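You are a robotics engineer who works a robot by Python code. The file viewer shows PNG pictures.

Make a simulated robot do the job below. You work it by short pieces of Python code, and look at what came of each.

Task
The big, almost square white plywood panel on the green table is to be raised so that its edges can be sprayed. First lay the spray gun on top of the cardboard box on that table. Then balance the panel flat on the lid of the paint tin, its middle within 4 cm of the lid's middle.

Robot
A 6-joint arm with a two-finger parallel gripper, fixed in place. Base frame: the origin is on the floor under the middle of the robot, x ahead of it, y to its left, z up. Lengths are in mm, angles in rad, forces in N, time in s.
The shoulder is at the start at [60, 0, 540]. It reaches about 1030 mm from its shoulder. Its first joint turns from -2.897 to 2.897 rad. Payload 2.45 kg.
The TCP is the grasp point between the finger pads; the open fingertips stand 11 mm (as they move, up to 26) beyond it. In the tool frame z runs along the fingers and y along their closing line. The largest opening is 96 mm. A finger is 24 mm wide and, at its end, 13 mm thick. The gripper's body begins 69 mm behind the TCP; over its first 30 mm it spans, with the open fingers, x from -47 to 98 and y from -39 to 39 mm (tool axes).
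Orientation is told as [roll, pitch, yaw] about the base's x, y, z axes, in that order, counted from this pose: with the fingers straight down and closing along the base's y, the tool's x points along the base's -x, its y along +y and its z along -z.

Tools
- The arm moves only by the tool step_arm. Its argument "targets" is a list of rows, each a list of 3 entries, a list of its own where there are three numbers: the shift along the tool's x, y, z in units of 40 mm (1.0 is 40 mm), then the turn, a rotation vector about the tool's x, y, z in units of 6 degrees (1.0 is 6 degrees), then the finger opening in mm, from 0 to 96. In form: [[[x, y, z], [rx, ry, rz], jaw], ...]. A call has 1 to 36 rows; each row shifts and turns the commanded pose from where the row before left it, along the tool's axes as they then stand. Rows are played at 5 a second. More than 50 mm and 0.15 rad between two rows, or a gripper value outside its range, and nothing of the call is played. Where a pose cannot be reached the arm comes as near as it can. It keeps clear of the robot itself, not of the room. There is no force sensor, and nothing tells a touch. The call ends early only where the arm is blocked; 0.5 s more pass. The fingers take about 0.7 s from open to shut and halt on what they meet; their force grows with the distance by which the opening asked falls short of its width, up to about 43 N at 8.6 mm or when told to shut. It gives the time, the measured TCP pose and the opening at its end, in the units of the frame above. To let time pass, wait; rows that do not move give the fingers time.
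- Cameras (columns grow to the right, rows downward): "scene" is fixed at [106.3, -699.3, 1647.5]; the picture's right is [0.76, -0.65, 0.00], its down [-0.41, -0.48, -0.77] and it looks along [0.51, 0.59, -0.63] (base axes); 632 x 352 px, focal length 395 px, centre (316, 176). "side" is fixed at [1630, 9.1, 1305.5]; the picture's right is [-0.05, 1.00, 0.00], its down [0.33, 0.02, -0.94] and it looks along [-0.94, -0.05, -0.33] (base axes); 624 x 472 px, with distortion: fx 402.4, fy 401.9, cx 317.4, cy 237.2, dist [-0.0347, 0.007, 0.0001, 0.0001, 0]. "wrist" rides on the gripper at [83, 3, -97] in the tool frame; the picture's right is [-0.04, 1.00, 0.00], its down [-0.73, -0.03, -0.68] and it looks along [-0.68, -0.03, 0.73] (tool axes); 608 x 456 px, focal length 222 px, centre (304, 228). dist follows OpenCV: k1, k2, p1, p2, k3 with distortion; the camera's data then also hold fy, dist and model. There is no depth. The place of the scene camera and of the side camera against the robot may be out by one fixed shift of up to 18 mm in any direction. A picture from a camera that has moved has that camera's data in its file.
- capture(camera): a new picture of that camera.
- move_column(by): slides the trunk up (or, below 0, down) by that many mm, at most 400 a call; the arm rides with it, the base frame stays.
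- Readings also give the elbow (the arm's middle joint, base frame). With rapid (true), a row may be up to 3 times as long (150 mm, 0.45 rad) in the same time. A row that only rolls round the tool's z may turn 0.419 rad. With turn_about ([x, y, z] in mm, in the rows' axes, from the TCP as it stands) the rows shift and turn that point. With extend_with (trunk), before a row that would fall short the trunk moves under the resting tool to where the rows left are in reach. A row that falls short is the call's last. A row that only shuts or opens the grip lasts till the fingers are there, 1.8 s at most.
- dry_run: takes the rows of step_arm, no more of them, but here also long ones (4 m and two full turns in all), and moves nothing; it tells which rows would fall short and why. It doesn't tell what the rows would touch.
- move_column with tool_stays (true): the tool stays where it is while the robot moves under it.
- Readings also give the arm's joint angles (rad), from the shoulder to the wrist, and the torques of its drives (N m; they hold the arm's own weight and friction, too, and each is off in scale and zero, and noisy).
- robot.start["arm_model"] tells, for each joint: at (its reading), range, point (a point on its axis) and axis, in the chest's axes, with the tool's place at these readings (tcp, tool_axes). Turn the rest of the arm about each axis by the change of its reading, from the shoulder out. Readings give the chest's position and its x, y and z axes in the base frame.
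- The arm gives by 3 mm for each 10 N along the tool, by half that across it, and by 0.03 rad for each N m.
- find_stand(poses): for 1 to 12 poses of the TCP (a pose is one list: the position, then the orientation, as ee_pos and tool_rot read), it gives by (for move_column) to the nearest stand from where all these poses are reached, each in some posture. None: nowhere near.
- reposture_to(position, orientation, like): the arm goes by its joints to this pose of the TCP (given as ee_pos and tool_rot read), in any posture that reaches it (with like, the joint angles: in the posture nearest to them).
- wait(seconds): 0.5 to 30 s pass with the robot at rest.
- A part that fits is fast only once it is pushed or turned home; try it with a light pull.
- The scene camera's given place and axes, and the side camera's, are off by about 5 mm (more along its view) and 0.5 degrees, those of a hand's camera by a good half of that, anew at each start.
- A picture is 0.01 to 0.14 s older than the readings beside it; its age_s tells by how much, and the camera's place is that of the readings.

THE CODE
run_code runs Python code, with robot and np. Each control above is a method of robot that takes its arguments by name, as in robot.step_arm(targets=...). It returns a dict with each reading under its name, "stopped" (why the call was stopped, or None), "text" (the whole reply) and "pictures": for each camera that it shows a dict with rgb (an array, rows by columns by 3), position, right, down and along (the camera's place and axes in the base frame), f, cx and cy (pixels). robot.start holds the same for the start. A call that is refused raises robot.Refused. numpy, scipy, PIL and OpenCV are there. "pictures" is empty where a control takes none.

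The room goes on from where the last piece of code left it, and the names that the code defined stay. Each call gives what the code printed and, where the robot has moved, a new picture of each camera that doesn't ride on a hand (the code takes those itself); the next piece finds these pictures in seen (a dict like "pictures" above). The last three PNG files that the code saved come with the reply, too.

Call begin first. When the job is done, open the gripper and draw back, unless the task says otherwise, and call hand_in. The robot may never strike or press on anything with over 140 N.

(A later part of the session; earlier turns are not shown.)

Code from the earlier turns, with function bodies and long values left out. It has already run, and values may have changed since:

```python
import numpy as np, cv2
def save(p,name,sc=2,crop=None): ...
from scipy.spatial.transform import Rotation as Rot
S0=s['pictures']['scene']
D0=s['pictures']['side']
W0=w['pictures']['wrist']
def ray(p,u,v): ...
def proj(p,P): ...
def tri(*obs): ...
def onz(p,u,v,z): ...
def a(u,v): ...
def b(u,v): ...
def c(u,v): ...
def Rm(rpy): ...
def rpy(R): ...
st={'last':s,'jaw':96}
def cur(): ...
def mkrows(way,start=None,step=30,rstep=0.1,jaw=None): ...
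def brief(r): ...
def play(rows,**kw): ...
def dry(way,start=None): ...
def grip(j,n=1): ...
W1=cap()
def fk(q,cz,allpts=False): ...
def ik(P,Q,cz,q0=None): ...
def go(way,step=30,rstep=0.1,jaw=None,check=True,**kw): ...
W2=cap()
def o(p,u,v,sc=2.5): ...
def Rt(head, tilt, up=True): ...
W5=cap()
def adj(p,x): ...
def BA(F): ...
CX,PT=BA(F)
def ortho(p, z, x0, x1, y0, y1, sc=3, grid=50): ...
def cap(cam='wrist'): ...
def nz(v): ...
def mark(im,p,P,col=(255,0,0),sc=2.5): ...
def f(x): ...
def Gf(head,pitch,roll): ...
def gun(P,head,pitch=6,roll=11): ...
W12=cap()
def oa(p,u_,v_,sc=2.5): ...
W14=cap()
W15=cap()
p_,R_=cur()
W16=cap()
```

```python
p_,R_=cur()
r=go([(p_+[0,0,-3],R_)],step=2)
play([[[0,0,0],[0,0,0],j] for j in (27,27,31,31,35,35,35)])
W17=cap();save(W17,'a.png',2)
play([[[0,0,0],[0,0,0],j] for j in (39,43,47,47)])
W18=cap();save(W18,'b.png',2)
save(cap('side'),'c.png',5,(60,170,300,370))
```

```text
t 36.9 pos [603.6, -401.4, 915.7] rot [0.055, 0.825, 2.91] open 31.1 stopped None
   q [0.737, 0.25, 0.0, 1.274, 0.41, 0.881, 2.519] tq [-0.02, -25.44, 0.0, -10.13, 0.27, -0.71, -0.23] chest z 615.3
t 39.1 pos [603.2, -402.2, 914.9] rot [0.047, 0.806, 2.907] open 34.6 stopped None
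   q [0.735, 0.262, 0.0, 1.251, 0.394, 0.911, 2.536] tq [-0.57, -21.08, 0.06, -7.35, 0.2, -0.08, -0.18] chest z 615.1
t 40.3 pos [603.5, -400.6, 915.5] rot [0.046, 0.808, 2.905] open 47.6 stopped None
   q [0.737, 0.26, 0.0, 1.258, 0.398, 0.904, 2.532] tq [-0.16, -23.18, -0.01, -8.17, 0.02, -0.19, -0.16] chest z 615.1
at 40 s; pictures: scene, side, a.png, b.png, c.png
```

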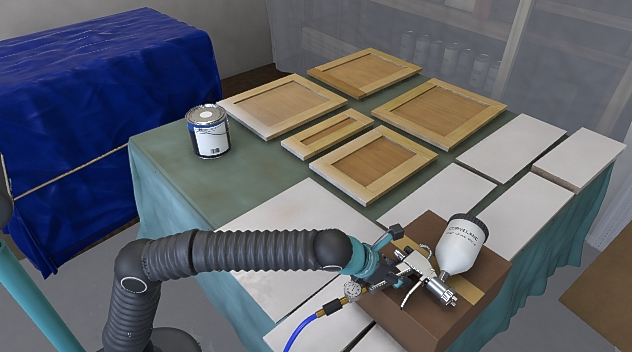

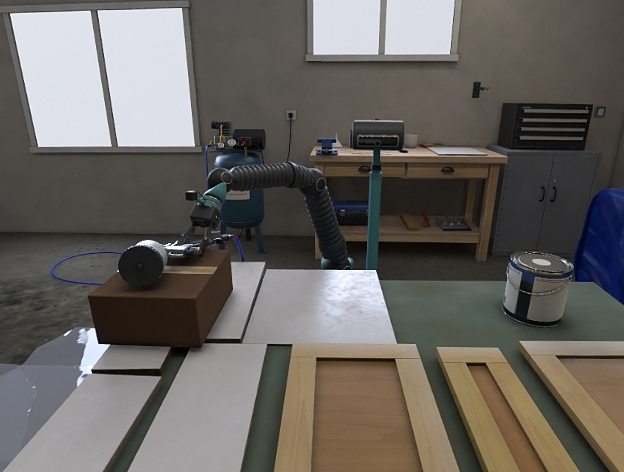

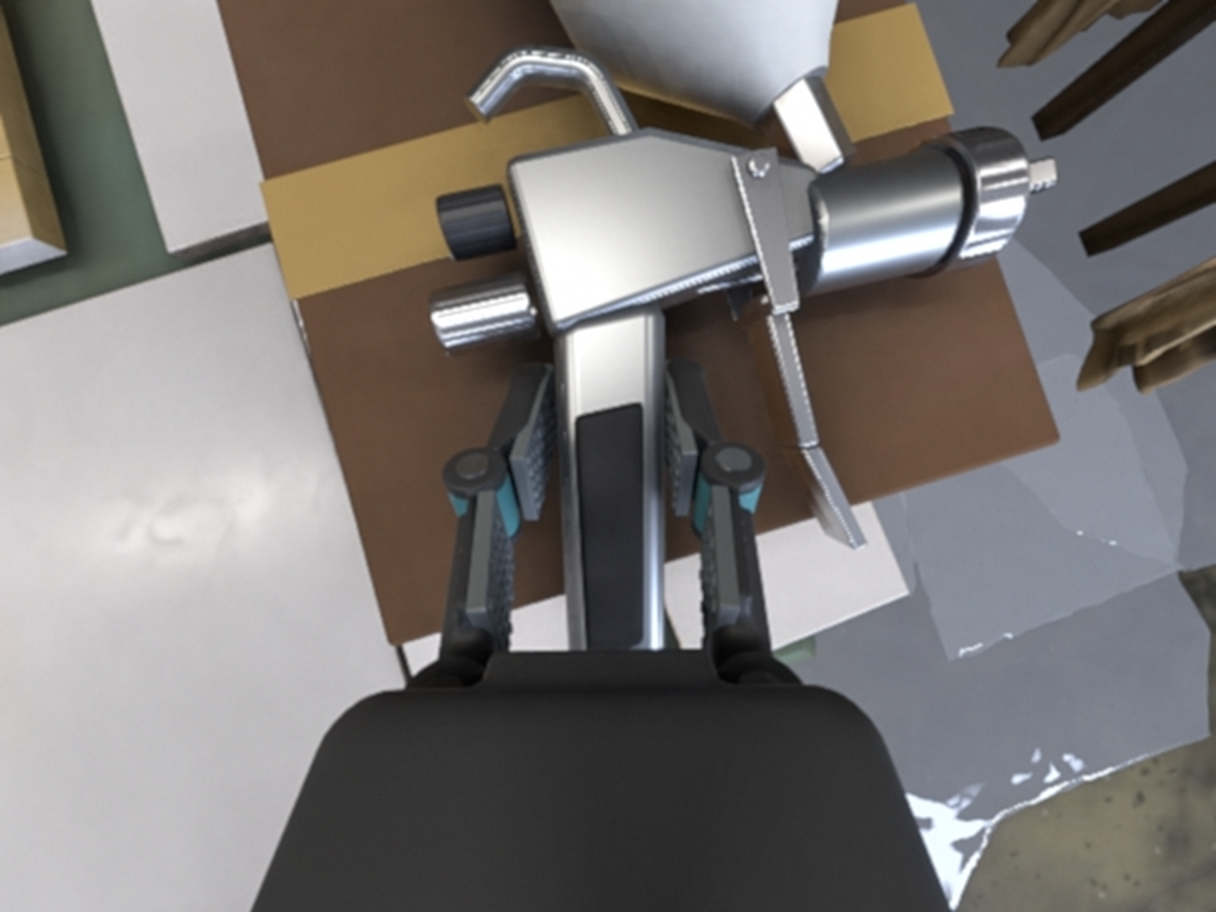

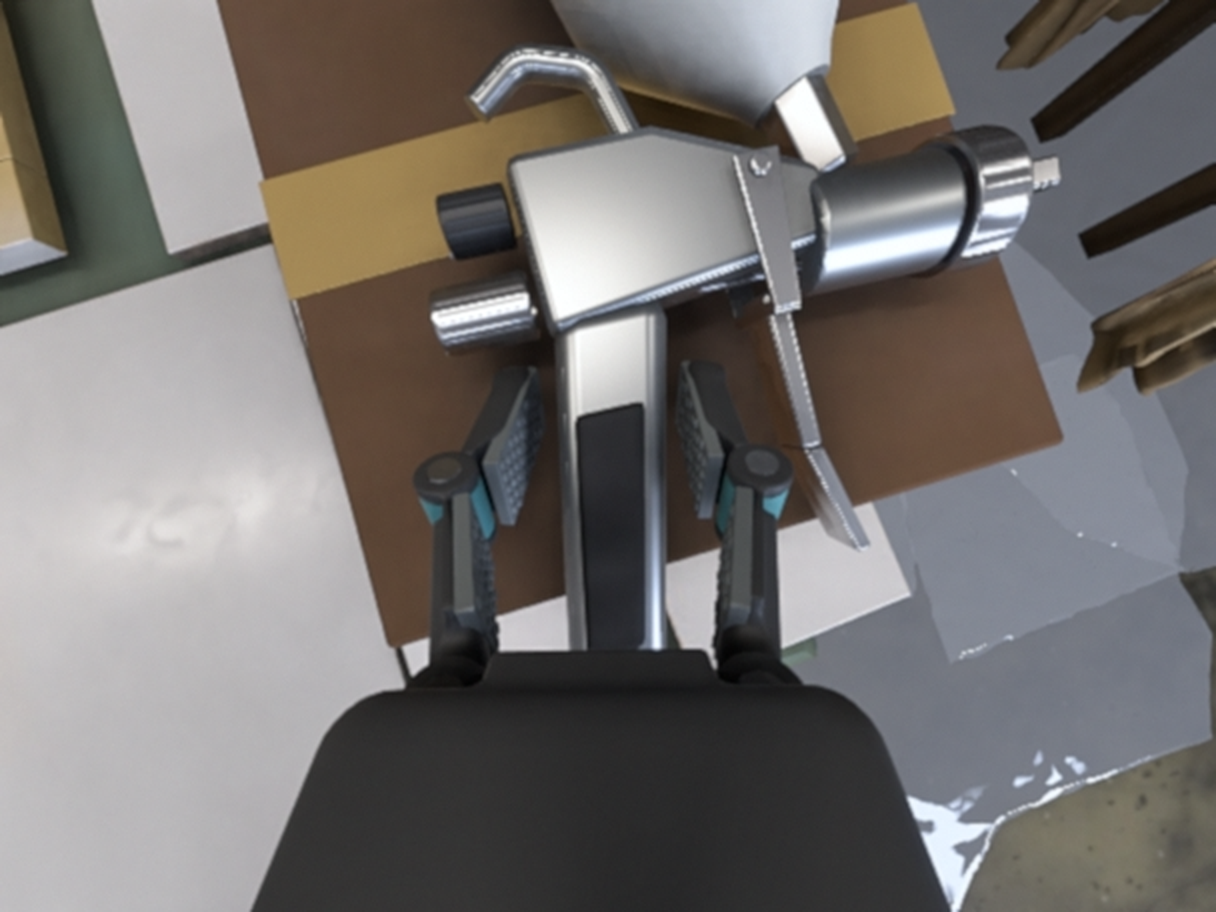

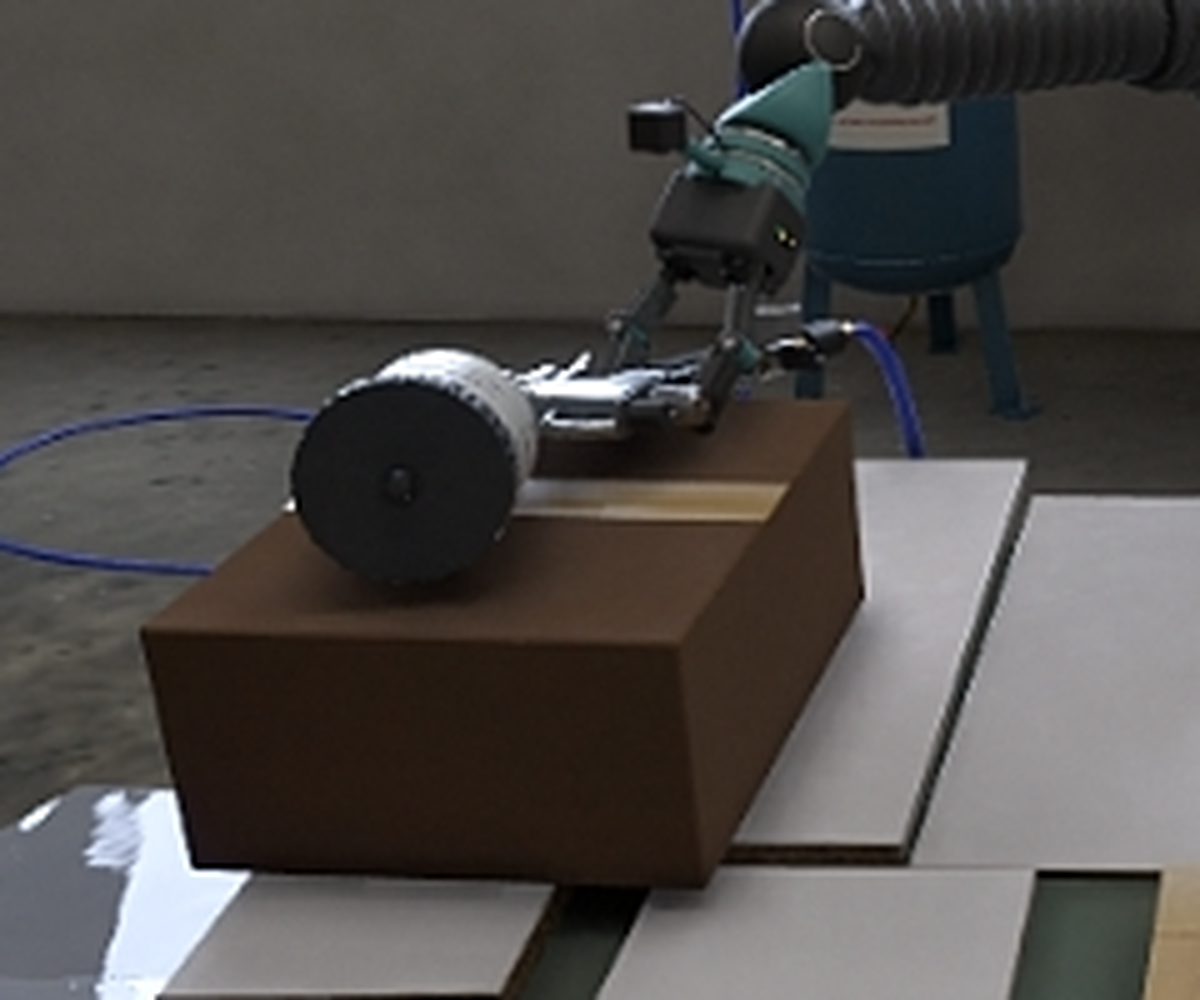

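```python
p_,R_=cur()
r=go([(p_+[-12,3,45],R_),(p_+[-60,16,110],R_)],step=12)
W19=cap();save(W19,'a.png',2)
save(cap('scene'),'b.png',3.5,(200,130,570,352))
save(cap('side'),'c.png',5,(60,170,300,370))
```

```text
t 43.6 pos [547.4, -384.5, 1020.1] rot [0.049, 0.803, 2.908] open 47.6 stopped None
   q [0.789, 0.204, 0.0, 1.044, 0.374, 1.178, 2.592] tq [-0.01, -24.25, -0.01, -9.48, 0.54, -1.27, -0.11] chest z 615.1
at 44 s; pictures: scene, side, a.png, b.png, c.png
```

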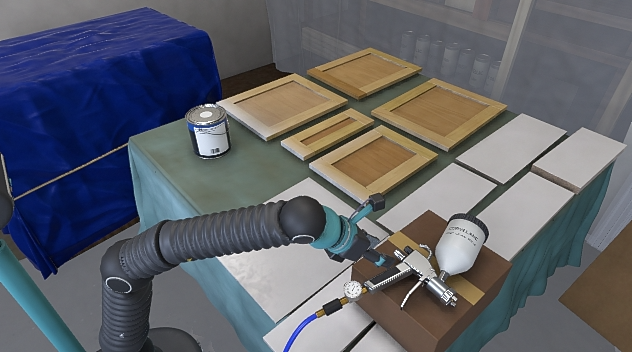

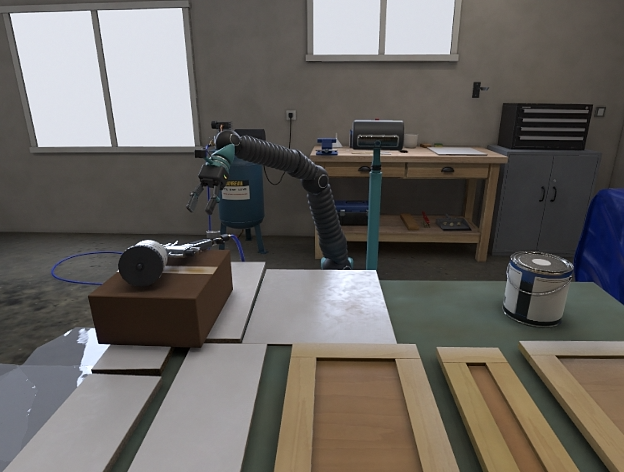

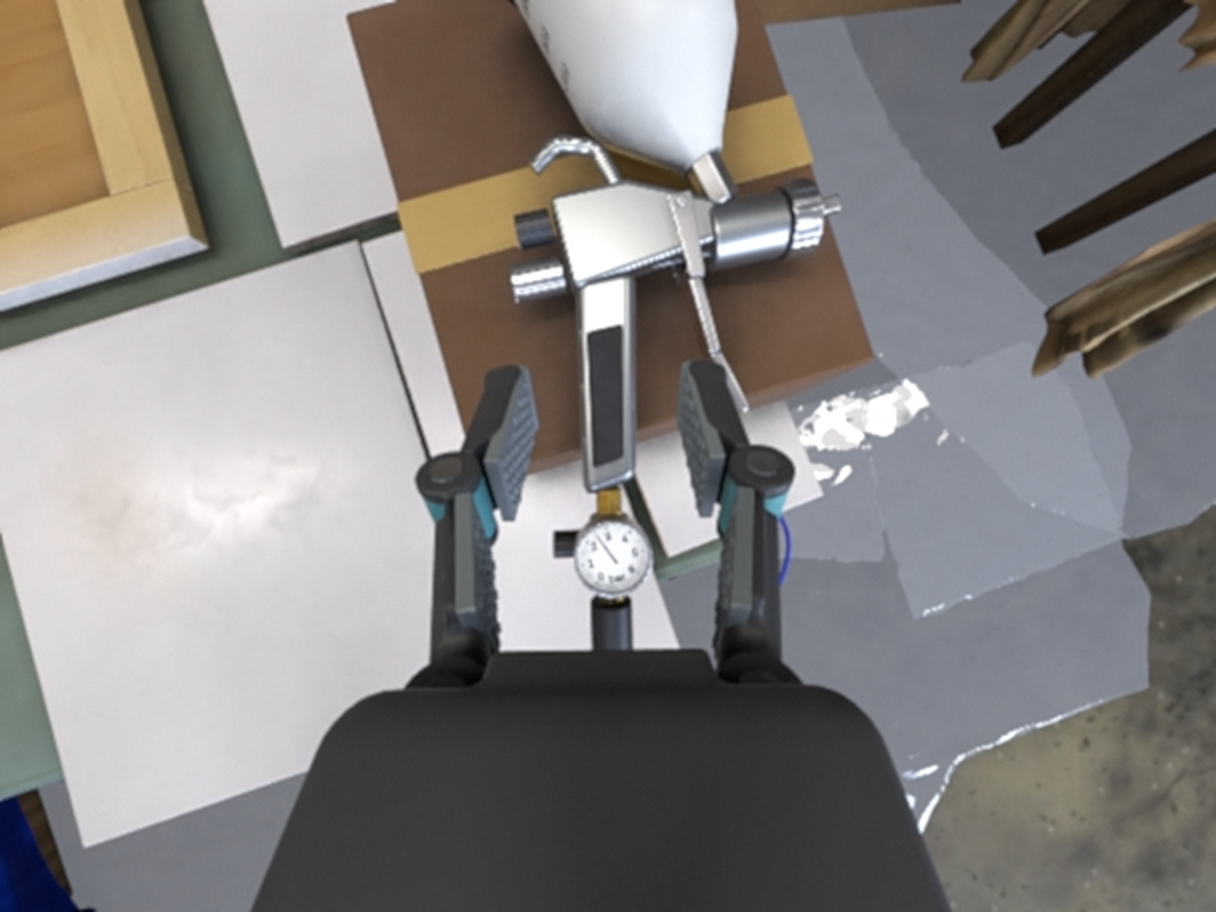

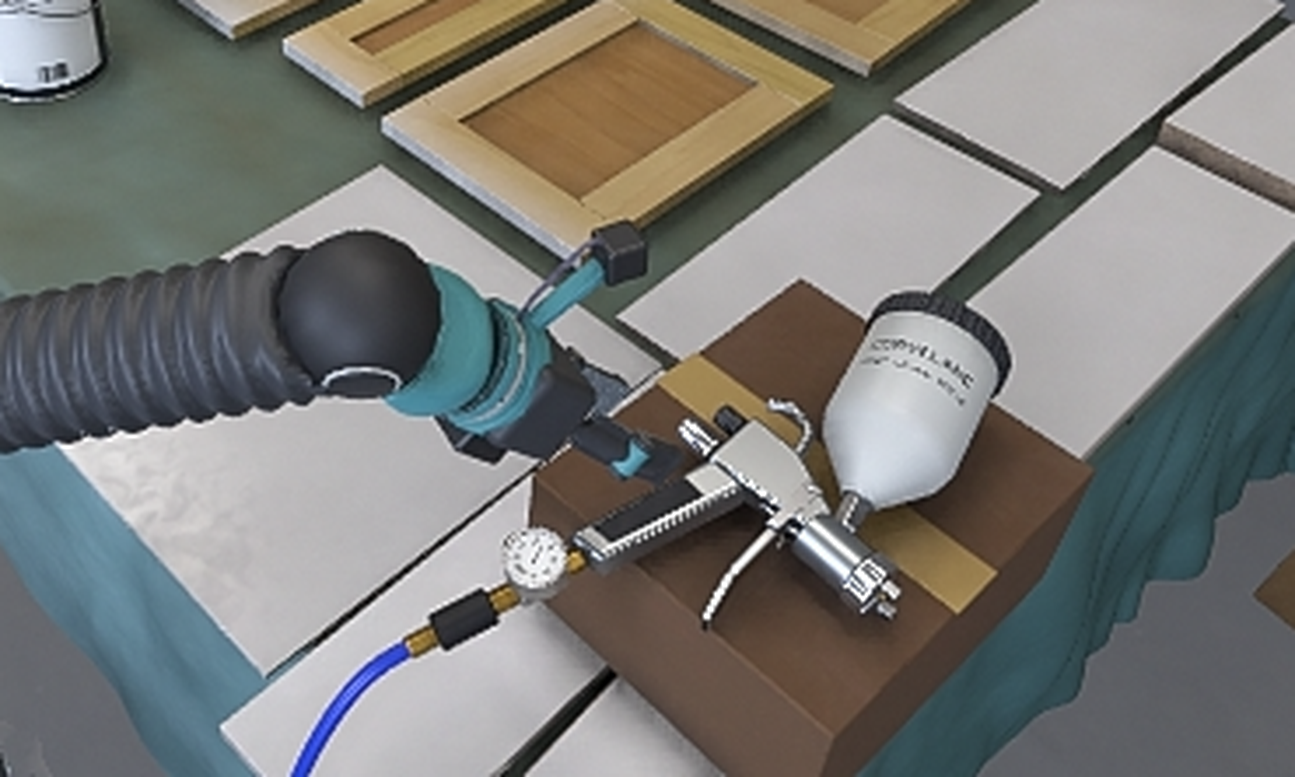

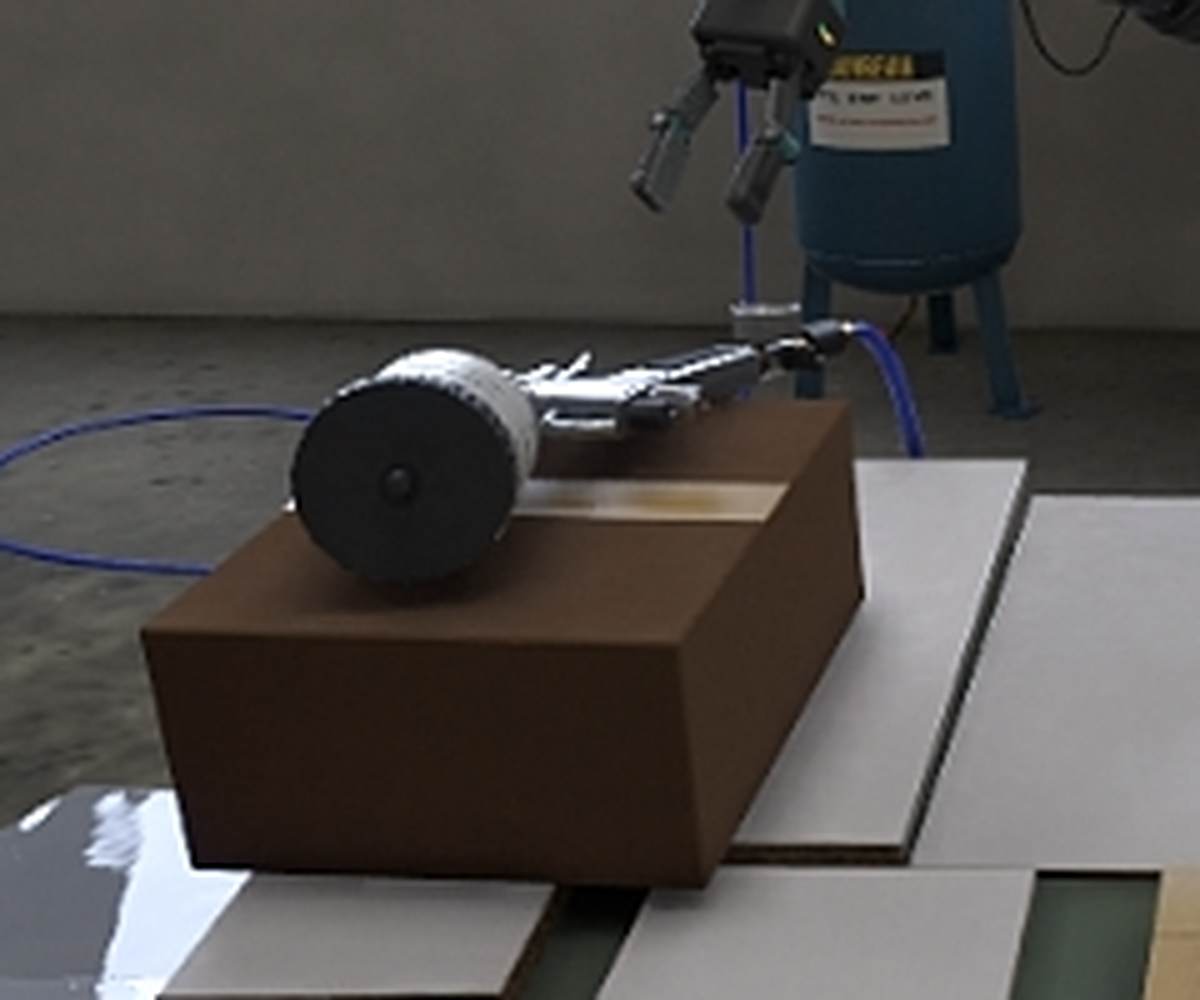

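```python
GUNREF=cap('scene')
r=go([([560,-200,1030],Rt(-5,45)),([600,-50,1020],Rt(15,45))],step=30,jaw=96)
W20=cap();save(W20,'a.png',2.5)
r=go([([560,250,1020],Rt(45,45)),([540,450,1010],Rt(55,45))],step=30)
W21=cap();save(W21,'b.png',2.5)
r=go([([630,530,990],Rt(55,55))],step=30)
W22=cap();save(W22,'c.png',2.5)
```

```text
t 46.7 pos [599.9, -50.6, 1018.3] rot [0.003, 0.781, -2.876] open 95.9 stopped None
   q [0.229, 0.005, 0.0, 1.281, 0.368, 1.162, 2.623] tq [0.33, -17.33, -0.07, -9.58, 0.5, -1.06, -0.1] chest z 615.1
t 51.2 pos [535.4, 449.6, 1008.8] rot [0.0, 0.787, -2.18] open 95.9 stopped None
   q [-0.693, 0.278, 0.0, 0.963, 0.208, 1.143, 2.862] tq [0.21, -26.3, 0.04, -9.81, 0.34, -1.16, -0.12] chest z 615.1
t 52.7 pos [629.7, 528.3, 996.3] rot [-0.007, 0.956, -2.182] open 95.9 stopped None
   q [-0.681, 0.581, 0.0, 0.6, 0.269, 1.04, 2.84] tq [-0.17, -33.99, 0.0, -9.21, 0.29, -1.46, -0.1] chest z 615.2
at 53 s; pictures: scene, side, a.png, b.png, c.png
```

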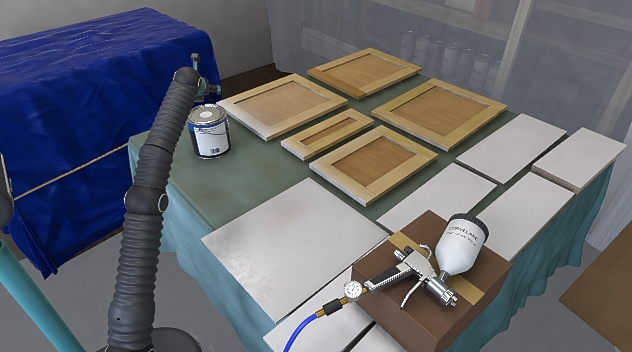

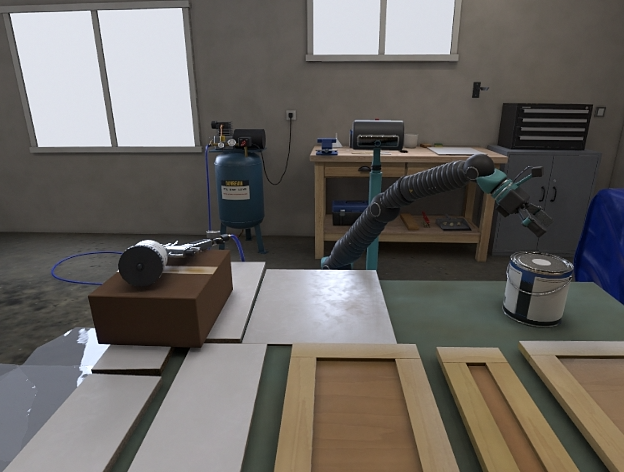

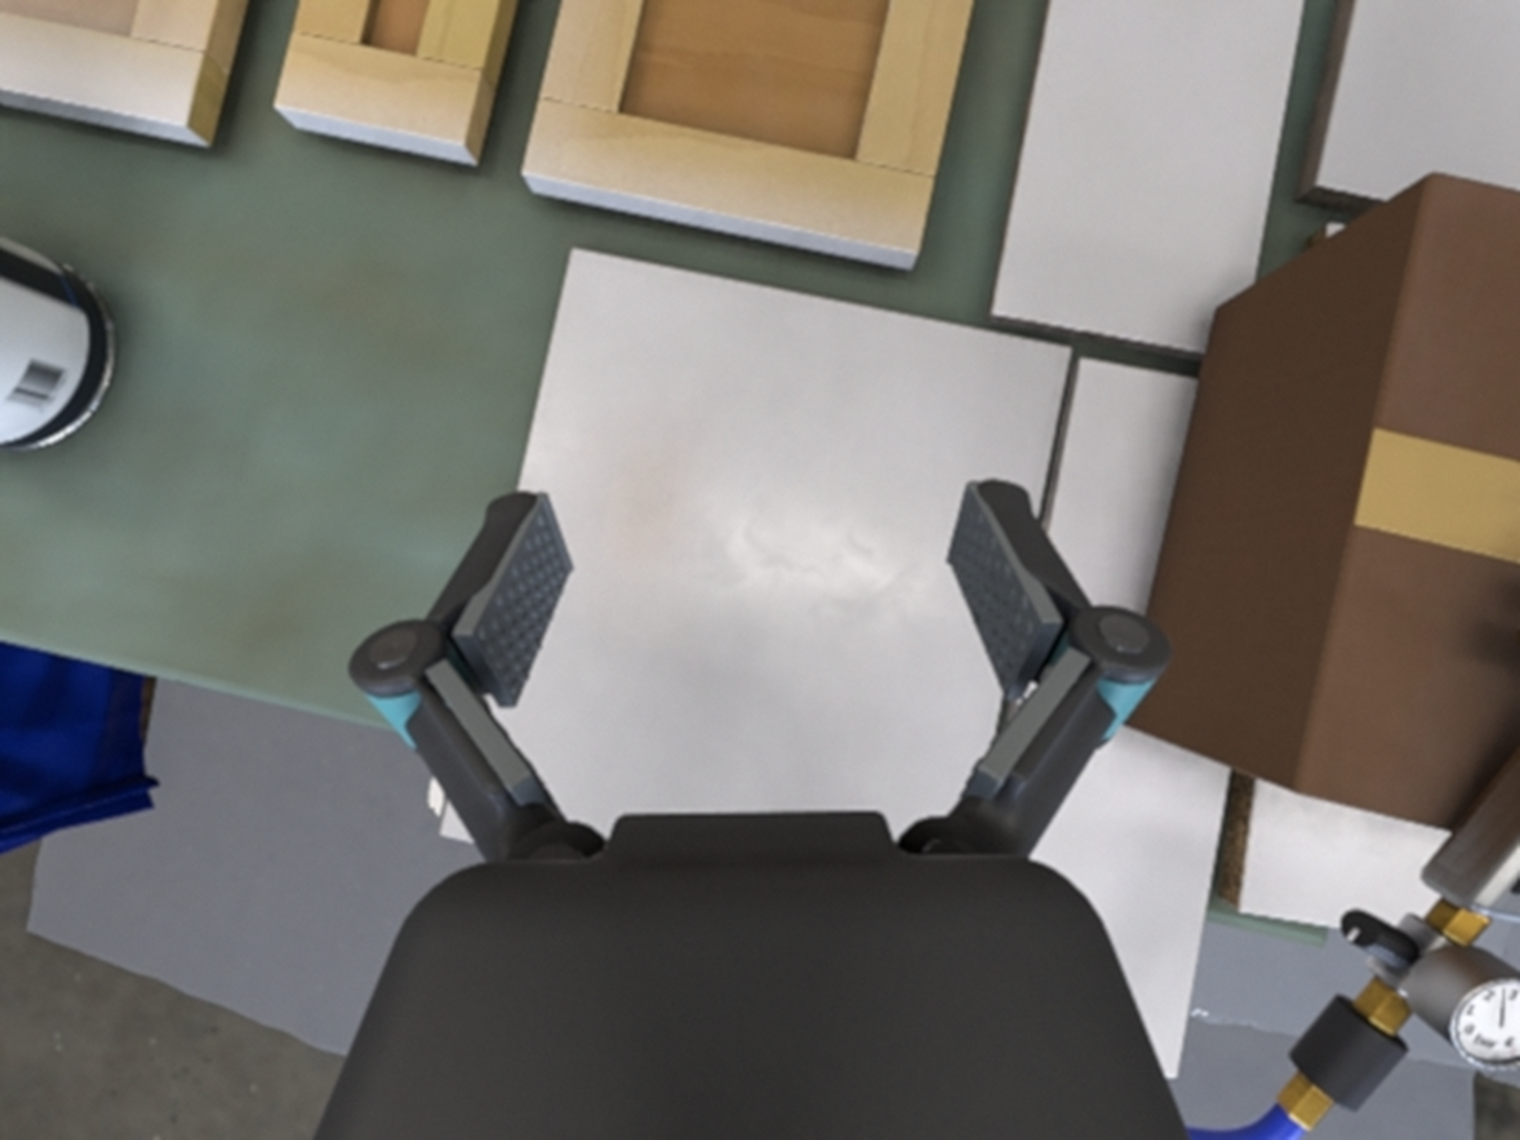

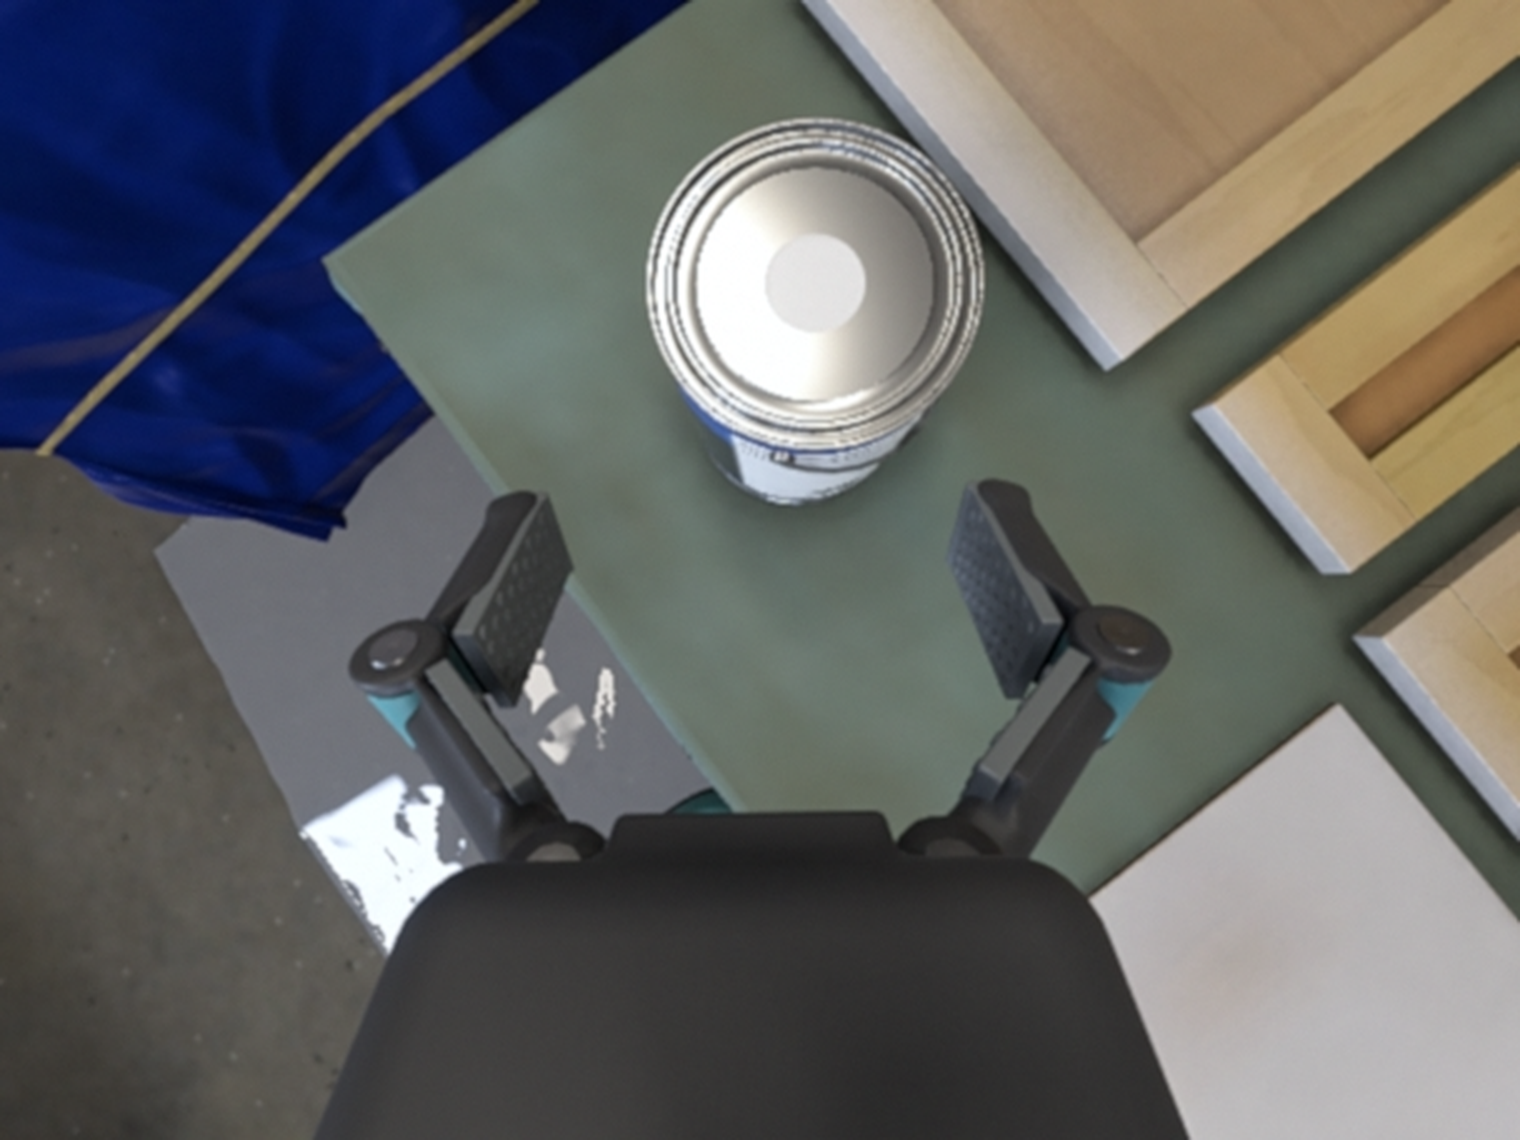

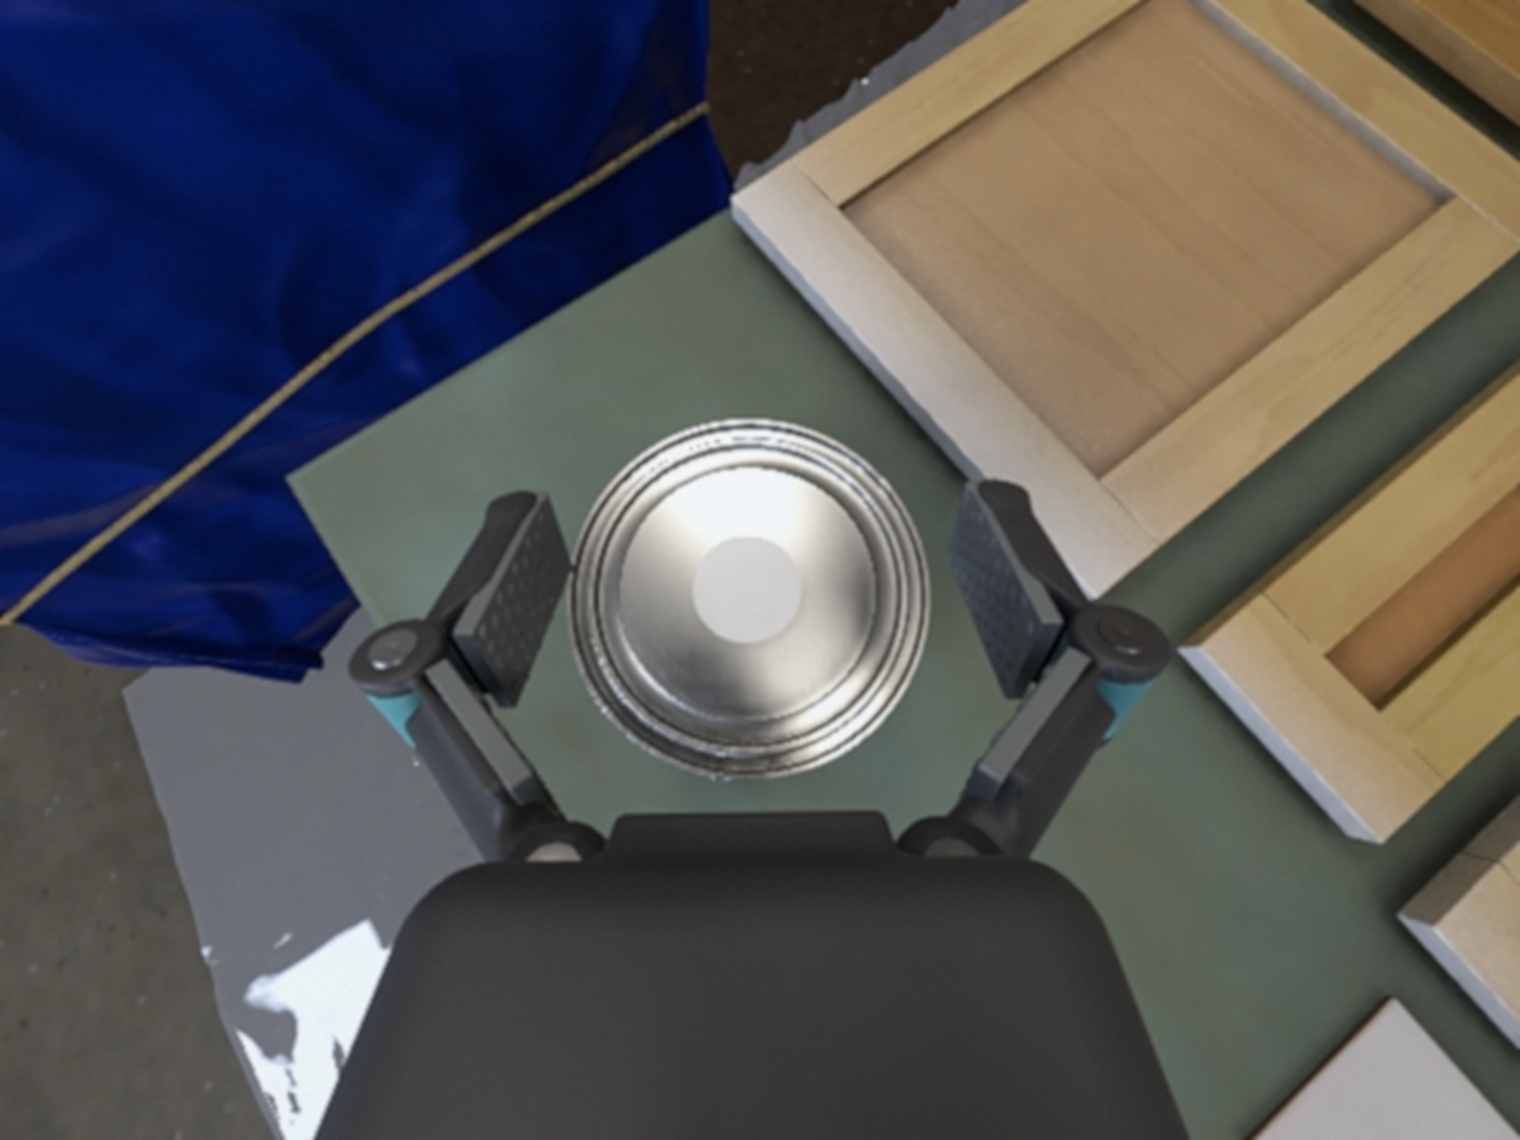

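```python
print('lid c',tri(oa(W21,815,283),oa(W22,747,589)))
TIN=tri(oa(W21,815,283),oa(W22,747,589))[0]
for zz in (890,895,900):
    print(zz,[onz(*oa(W,*uv),zz) for W,uv in [(W21,(646,283)),(W21,(985,283)),(W21,(815,117)),(W21,(815,449)),(W22,(569,598)),(W22,(931,598)),(W22,(750,418)),(W22,(750,780))]])
print('B',tri(oa(W20,572,248),oa(W21,1339,705),oa(W22,1392,999)))
print('C',tri(oa(W20,1071,348),oa(W5,1433,119),oa(W19,358,241,2),oa(W2,563,658)))
print('A',tri(oa(W20,441,836),oa(W19,84,846,2),oa(W5,356,449),oa(W2,1058,57),oa(W0,893,277,2)))
print('table corner',tri(oa(W21,324,260),oa(W22,287,478)))
for zz in(734,738):
    print('edge',zz,onz(*oa(W5,401,351),zz),onz(*oa(W5,0,90),zz),onz(*oa(W20,380,727),zz),onz(*oa(W20,155,676),zz),onz(*oa(W2,1030,190),zz),onz(*oa(W0,865,367,2),zz))
def Rh(head,pitch=0,side=1):
    # fingers point along heading, pitched up by pitch; closing line vertical; side=+1: tool x (camera) to the left
    h,p=np.radians([head,pitch]);z=np.array([np.cos(h)*np.cos(p),np.sin(h)*np.cos(p),np.sin(p)])
    x=side*np.array([-np.sin(h),np.cos(h),0]);return np.c_[x,np.cross(z,x),z]
for cz in(465,500,540):
  for hd in(0,15,30,-15,-30):
    for side in(1,):
      for q0 in ([0.4,-0.6,0,2.4,1.5,0.5,0],[0.4,-0.6,0,2.4,0,-0.3,1.5],[0.,-0.6,0,2.4,0,0.3,1.5]):
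        print(cz,hd,side,*ik([385,-52,740],Rh(hd,0,side),cz,q0))
```

```text
lid c (array([630.8, 540.2, 892.5]), [0.2, 0.2])
890 [array([571. , 586.8, 890. ]), array([692.5, 495.5, 890. ]), array([677.6, 602.7, 890. ]), array([587.1, 480.6, 890. ]), array([568.4, 582.1, 890. ]), array([689.9, 492.4, 890. ]), array([677.4, 602.7, 890. ]), array([587.4, 478.8, 890. ])]
895 [array([570.2, 583.8, 895. ]), array([689.3, 494.4, 895. ]), array([674.7, 599.4, 895. ]), array([586.1, 479.8, 895. ]), array([569.5, 580.4, 895. ]), array([688.2, 492.6, 895. ]), array([676.1, 600.5, 895. ]), array([588. , 479.3, 895. ])]
900 [array([569.5, 580.9, 900. ]), array([686. , 493.3, 900. ]), array([671.7, 596.1, 900. ]), array([585., 479., 900.]), array([570.5, 578.6, 900. ]), array([686.6, 492.9, 900. ]), array([674.7, 598.3, 900. ]), array([588.7, 479.8, 900. ])]
B (array([802.1, 146.2, 743.4]), [1.9, 0.2, 1.9])
C (array([ 816.3, -229. ,  741.1]), [1.5, 0.9, 1.0, 1.3])
A (array([365.2, 133.6, 741.8]), [1.0, 1.0, 0.6, 0.5, 0.0])
table corner (array([408.5, 847.7, 725.3]), [0.5, 0.5])
edge 734 [423.6 143.7 734. ] [416.2 377.3 734. ] [425.9 202.2 734. ] [421.9 377.3 734. ] [419.9 139.  734. ] [417.2 143.3 734. ]
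edge 738 [424.4 141.2 738. ] [417.1 371.8 738. ] [427.6 199.7 738. ] [423.6 373.1 738. ] [419.2 137.3 738. ] [414.6 140.6 738. ]
465 0 1 [ 0.473 -0.788  0.     2.566  1.929  0.51  -0.412] 6.1
465 0 1 [ 0.474 -0.788  0.     2.566 -1.213 -0.511  2.731] 6.1
465 0 1 [ 0.474 -0.788  0.     2.566 -1.213 -0.511  2.731] 6.1
465 15 1 [ 0.782 -0.657  0.     2.538  1.746  1.071 -0.355] 0.0
465 15 1 [ 0.782 -0.657  0.     2.538 -1.396 -1.072  2.787] 0.0
465 15 1 [ 0.782 -0.657  0.     2.538  1.746  1.071 -0.355] 0.0
465 30 1 [ 0.888 -0.488  0.     2.455  1.632  1.424 -0.401] 0.0
465 30 1 [ 0.889 -0.488  0.     2.455 -1.509 -1.425  2.741] 0.0
465 30 1 [ 0.888 -0.488  0.     2.455  1.632  1.424 -0.401] 0.0
465 -15 1 [ 0.241 -0.826  0.     2.566  2.862  0.153 -1.295] 27.3
465 -15 1 [-0.051 -0.804  0.     2.566  1.077 -0.359  0.526] 7.6
465 -15 1 [-0.051 -0.804  0.     2.566  1.077 -0.359  0.526] 7.6
465 -30 1 [-0.417 -0.692  0.     2.552  1.366 -0.971  0.352] 0.0
465 -30 1 [-0.417 -0.692  0.     2.552  1.366 -0.971  0.352] 0.0
465 -30 1 [-0.417 -0.692  0.     2.552  1.366 -0.971  0.352] 0.0
500 0 1 [ 0.49  -0.75   0.     2.566  1.879  0.53  -0.387] 32.4
500 0 1 [ 0.491 -0.75   0.     2.566 -1.263 -0.531  2.756] 32.4
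500 0 1 [ 0.491 -0.75   0.     2.566 -1.263 -0.531  2.756] 32.4
500 15 1 [ 0.792 -0.61   0.     2.566  1.746  1.097 -0.42 ] 16.0
500 15 1 [ 0.792 -0.61   0.     2.566 -1.396 -1.098  2.722] 16.0
500 15 1 [ 0.792 -0.61   0.     2.566  1.746  1.097 -0.42 ] 16.0
500 30 1 [ 0.888 -0.45   0.     2.53   1.649  1.432 -0.514] 0.0
500 30 1 [ 0.889 -0.45   0.     2.529 -1.493 -1.433  2.627] 0.0
500 30 1 [ 0.888 -0.45   0.     2.53   1.649  1.432 -0.514] 0.0
500 -15 1 [ 0.235 -0.794  0.     2.566  2.862  0.133 -1.294] 43.7
500 -15 1 [-0.063 -0.769  0.     2.566  1.146 -0.367  0.474] 34.1
500 -15 1 [-0.063 -0.769  0.     2.566  1.146 -0.367  0.474] 34.1
500 -30 1 [-0.432 -0.644  0.     2.566  1.38  -1.     0.396] 20.7
500 -30 1 [-0.432 -0.644  0.     2.566  1.38  -1.     0.396] 20.7
500 -30 1 [-0.432 -0.644  0.     2.566  1.38  -1.     0.396] 20.7
540 0 1 [ 0.513 -0.694  0.     2.566  1.842  0.562 -0.385] 61.7
540 0 1 [ 0.514 -0.694  0.     2.566 -1.3   -0.563  2.757] 61.7
540 0 1 [ 0.514 -0.694  0.     2.566 -1.3   -0.563  2.757] 61.7
540 15 1 [ 0.809 -0.529  0.     2.566  1.72   1.136 -0.482] 42.6
540 15 1 [ 0.81  -0.529  0.     2.566 -1.422 -1.136  2.66 ] 42.6
540 15 1 [ 0.809 -0.529  0.     2.566  1.72   1.136 -0.482] 42.6
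540 30 1 [ 0.891 -0.372  0.     2.566  1.638  1.448 -0.625] 12.6
540 30 1 [ 0.891 -0.372  0.     2.566 -1.504 -1.449  2.517] 12.5
540 30 1 [ 0.891 -0.372  0.     2.566  1.638  1.448 -0.625] 12.6
540 -15 1 [ 0.231 -0.749  0.     2.566  2.862  0.119 -1.294] 70.2
540 -15 1 [-0.08  -0.718  0.     2.566  1.198 -0.388  0.444] 63.8
540 -15 1 [-0.08  -0.718  0.     2.566  1.198 -0.388  0.444] 63.8
540 -30 1 [-0.452 -0.567  0.     2.566  1.405 -1.041  0.448] 47.9
540 -30 1 [-0.452 -0.567  0.     2.566  1.405 -1.041  0.448] 47.9
540 -30 1 [-0.452 -0.567  0.     2.566  1.405 -1.041  0.448] 47.9
at 53 s; pictures: none, as the robot has not moved
```

```python
PA,PB,PC,PD=np.array([[365.2,133.6],[802.1,146.2],[815.5,-228.5],[376.2,-238.1]])
PM=(PA+PB+PC+PD)/4;print(PM)
def sim(way,cz,q=None,start=None,n=6,verbose=True):
    p,R=start if start is not None else cur()
    q=np.array(st['last']['joint angles'] if q is None else q)
    for P,Q in way:
        P=np.array(P,float);rv=Rot.from_matrix(R.T@Q).as_rotvec();worst=0;m6=9;jump=0
        for t in np.linspace(0,1,n+1)[1:]:
            q2,e=ik(p+(P-p)*t,R@Rot.from_rotvec(rv*t).as_matrix(),cz,q);jump=max(jump,np.abs(q2-q).max());q=q2;worst=max(worst,e);m6=min(m6,abs(q[5]))
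        pts=fk(q,cz,True)[2]
        print(P.round(),q,'err',worst,'min|q6|',m6,'jump',round(jump,2),'elbow',pts[3].round(),'wrist',pts[5].round());p,R=P,Q
    return q
HD=15
dh=np.array([np.cos(np.radians(HD)),np.sin(np.radians(HD)),0])
GP=np.r_[PM,739.5]-dh*((PM[0]-392)/dh[0]);print(GP)
q=sim([([520,330,1050],Rt(55,60)),([520,200,1080],Rh(55))],615)
print('after trunk down')
q=sim([([450,60,930],Rh(45)),([340,-80,900],Rh(25)),([320,-110,820],Rh(HD)),(GP-75*dh,Rh(HD)),(GP,Rh(HD)),(GP+[0,0,100],Rh(HD)),(GP+[20,60,200],Rh(20)),([480,200,950],Rh(45)),([528,362,930],Rh(60)),([528,362,900],Rh(60)),([480,280,900],Rh(60))],465,q,start=(np.array([520,200,930.]),Rh(55)))
print(robot.find_stand(poses=[list(GP)+list(rpy(Rh(HD))),list(GP-75*dh)+list(rpy(Rh(HD))),[528,362,900]+list(rpy(Rh(60)))])['text'])
```

```text
[589.75 -46.7 ]
[392.        -99.6869528 739.5      ]
[ 520.  330. 1050.] [-0.459 -0.035  0.     1.37   0.56   0.899  2.503] err 0 min|q6| 0.874 jump 0.23 elbow [  84.   11. 1032.] wrist [ 410.  173. 1161.]
[ 520.  200. 1080.] [-0.055 -0.216  0.     1.761  1.55   0.905  0.033] err 0 min|q6| 0.656 jump 0.49 elbow [  11.   -3. 1030.] wrist [ 393.   18. 1080.]
after trunk down
[450.  60. 930.] [ 0.394 -0.408  0.     1.908  1.541  1.181  0.077] err 0 min|q6| 0.935 jump 0.09 elbow [-58.  49. 863.] wrist [293. -97. 930.]
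[340. -80. 900.] [ 1.147 -0.569  0.     2.08   1.571  1.583  0.059] err 0 min|q6| 1.223 jump 0.14 elbow [-18. 174. 837.] wrist [ 139. -174.  900.]
[ 320. -110.  820.] [ 1.307 -0.629  0.     2.317  1.571  1.568 -0.117] err 0 min|q6| 1.568 jump 0.04 elbow [  5. 205. 825.] wrist [ 106. -167.  820.]
[ 320. -119.  740.] [ 1.322 -0.572  0.     2.501  1.566  1.583 -0.358] err 0 min|q6| 1.571 jump 0.04 elbow [ 13. 186. 837.] wrist [ 106. -176.  739.]
[ 392. -100.  740.] [ 0.93  -0.529  0.     2.479  1.717  1.22  -0.405] err 0 min|q6| 1.22 jump 0.07 elbow [-44. 141. 844.] wrist [ 178. -157.  739.]
[ 392. -100.  840.] [ 0.93  -0.568  0.     2.237  1.61   1.193 -0.106] err 0 min|q6| 1.193 jump 0.05 elbow [-53. 152. 837.] wrist [ 178. -157.  840.]
[412. -40. 940.] [ 0.68  -0.564  0.     1.973  1.474  1.036  0.189] err 0 min|q6| 1.036 jump 0.05 elbow [-86. 119. 838.] wrist [ 204. -116.  939.]
[480. 200. 950.] [-0.163 -0.365  0.     1.826  1.418  0.631  0.188] err 0 min|q6| 0.631 jump 0.17 elbow [-49. -18. 868.] wrist [323.  43. 950.]
[528. 362. 930.] [-0.445 -0.068  0.     1.62   1.544  0.602  0.033] err 0 min|q6| 0.589 jump 0.06 elbow [ 71.   5. 883.] wrist [417. 170. 930.]
[528. 362. 900.] [-0.445 -0.074  0.     1.704  1.657  0.605 -0.105] err 0 min|q6| 0.602 jump 0.02 elbow [ 69.   4. 883.] wrist [417. 170. 900.]
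[480. 280. 900.] [-0.278 -0.251  0.     1.869  1.619  0.77  -0.067] err 0 min|q6| 0.628 jump 0.03 elbow [ -1. -18. 878.] wrist [369.  88. 900.]
by: None
at 53 s; pictures: scene, side
```

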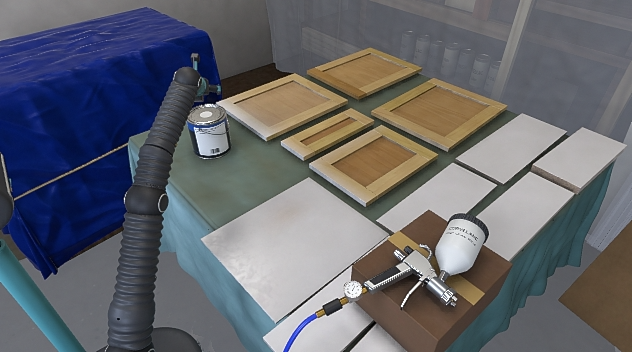

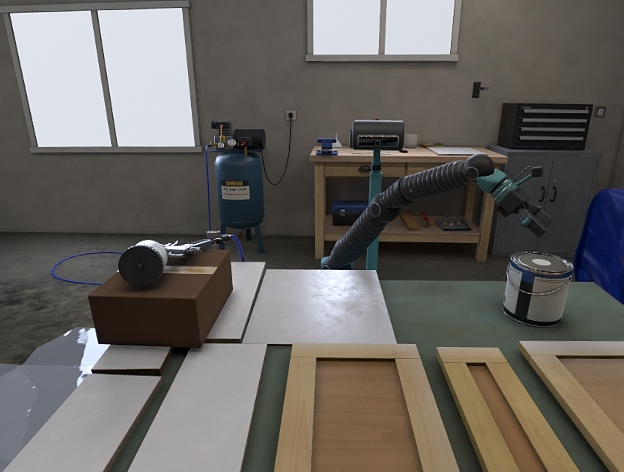

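```python
def fs(*poses): return robot.find_stand(poses=[[float(x) for x in list(P)+list(rpy(Q))] for P,Q in poses])['text']
def gp(hd,x=392,z=739.5,y=None):
    d=np.array([np.cos(np.radians(hd)),np.sin(np.radians(hd)),0])
    P=np.r_[PM,z]-d*((PM[0]-x)/d[0])
    if y is not None: P[1]=y
    return P,d
print('place',fs(([528,362,900],Rh(60))))
for hd in(-35,-30,-25,-20,-15,-10,0,5,10,15,20,25,30):
    P,d=gp(hd)
    print(hd,P.round(),[ (fs((P,Rh(hd,0,sd))),fs((P-60*d,Rh(hd,0,sd)))) for sd in(1,-1)])
print('mast',tri(a(25,668),b(938,466)))
```

```text
place by: 0.0
-35 [392.  92. 740.] [('by: -100.0', 'by: -100.0'), ('by: -100.0', 'by: -100.0')]
-30 [392.  67. 740.] [('by: -100.0', 'by: -100.0'), ('by: -100.0', 'by: -100.0')]
-25 [392.  46. 740.] [('by: None', 'by: None'), ('by: None', 'by: None')]
-20 [392.  25. 740.] [('by: None', 'by: None'), ('by: None', 'by: None')]
-15 [392.   6. 740.] [('by: None', 'by: None'), ('by: None', 'by: None')]
-10 [392. -12. 740.] [('by: None', 'by: None'), ('by: None', 'by: None')]
0 [392. -47. 740.] [('by: None', 'by: None'), ('by: None', 'by: None')]
5 [392. -64. 740.] [('by: None', 'by: None'), ('by: None', 'by: None')]
10 [392. -82. 740.] [('by: None', 'by: None'), ('by: None', 'by: None')]
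15 [ 392. -100.  740.] [('by: None', 'by: None'), ('by: None', 'by: None')]
20 [ 392. -119.  740.] [('by: -100.0', 'by: None'), ('by: -100.0', 'by: None')]
25 [ 392. -139.  740.] [('by: -100.0', 'by: -100.0'), ('by: -100.0', 'by: -100.0')]
30 [ 392. -161.  740.] [('by: 0.0', 'by: 0.0'), ('by: 0.0', 'by: 0.0')]
mast (array([-47.6, 168.8, 937.2]), [5.2, 5.2])
at 53 s; pictures: scene, side
```

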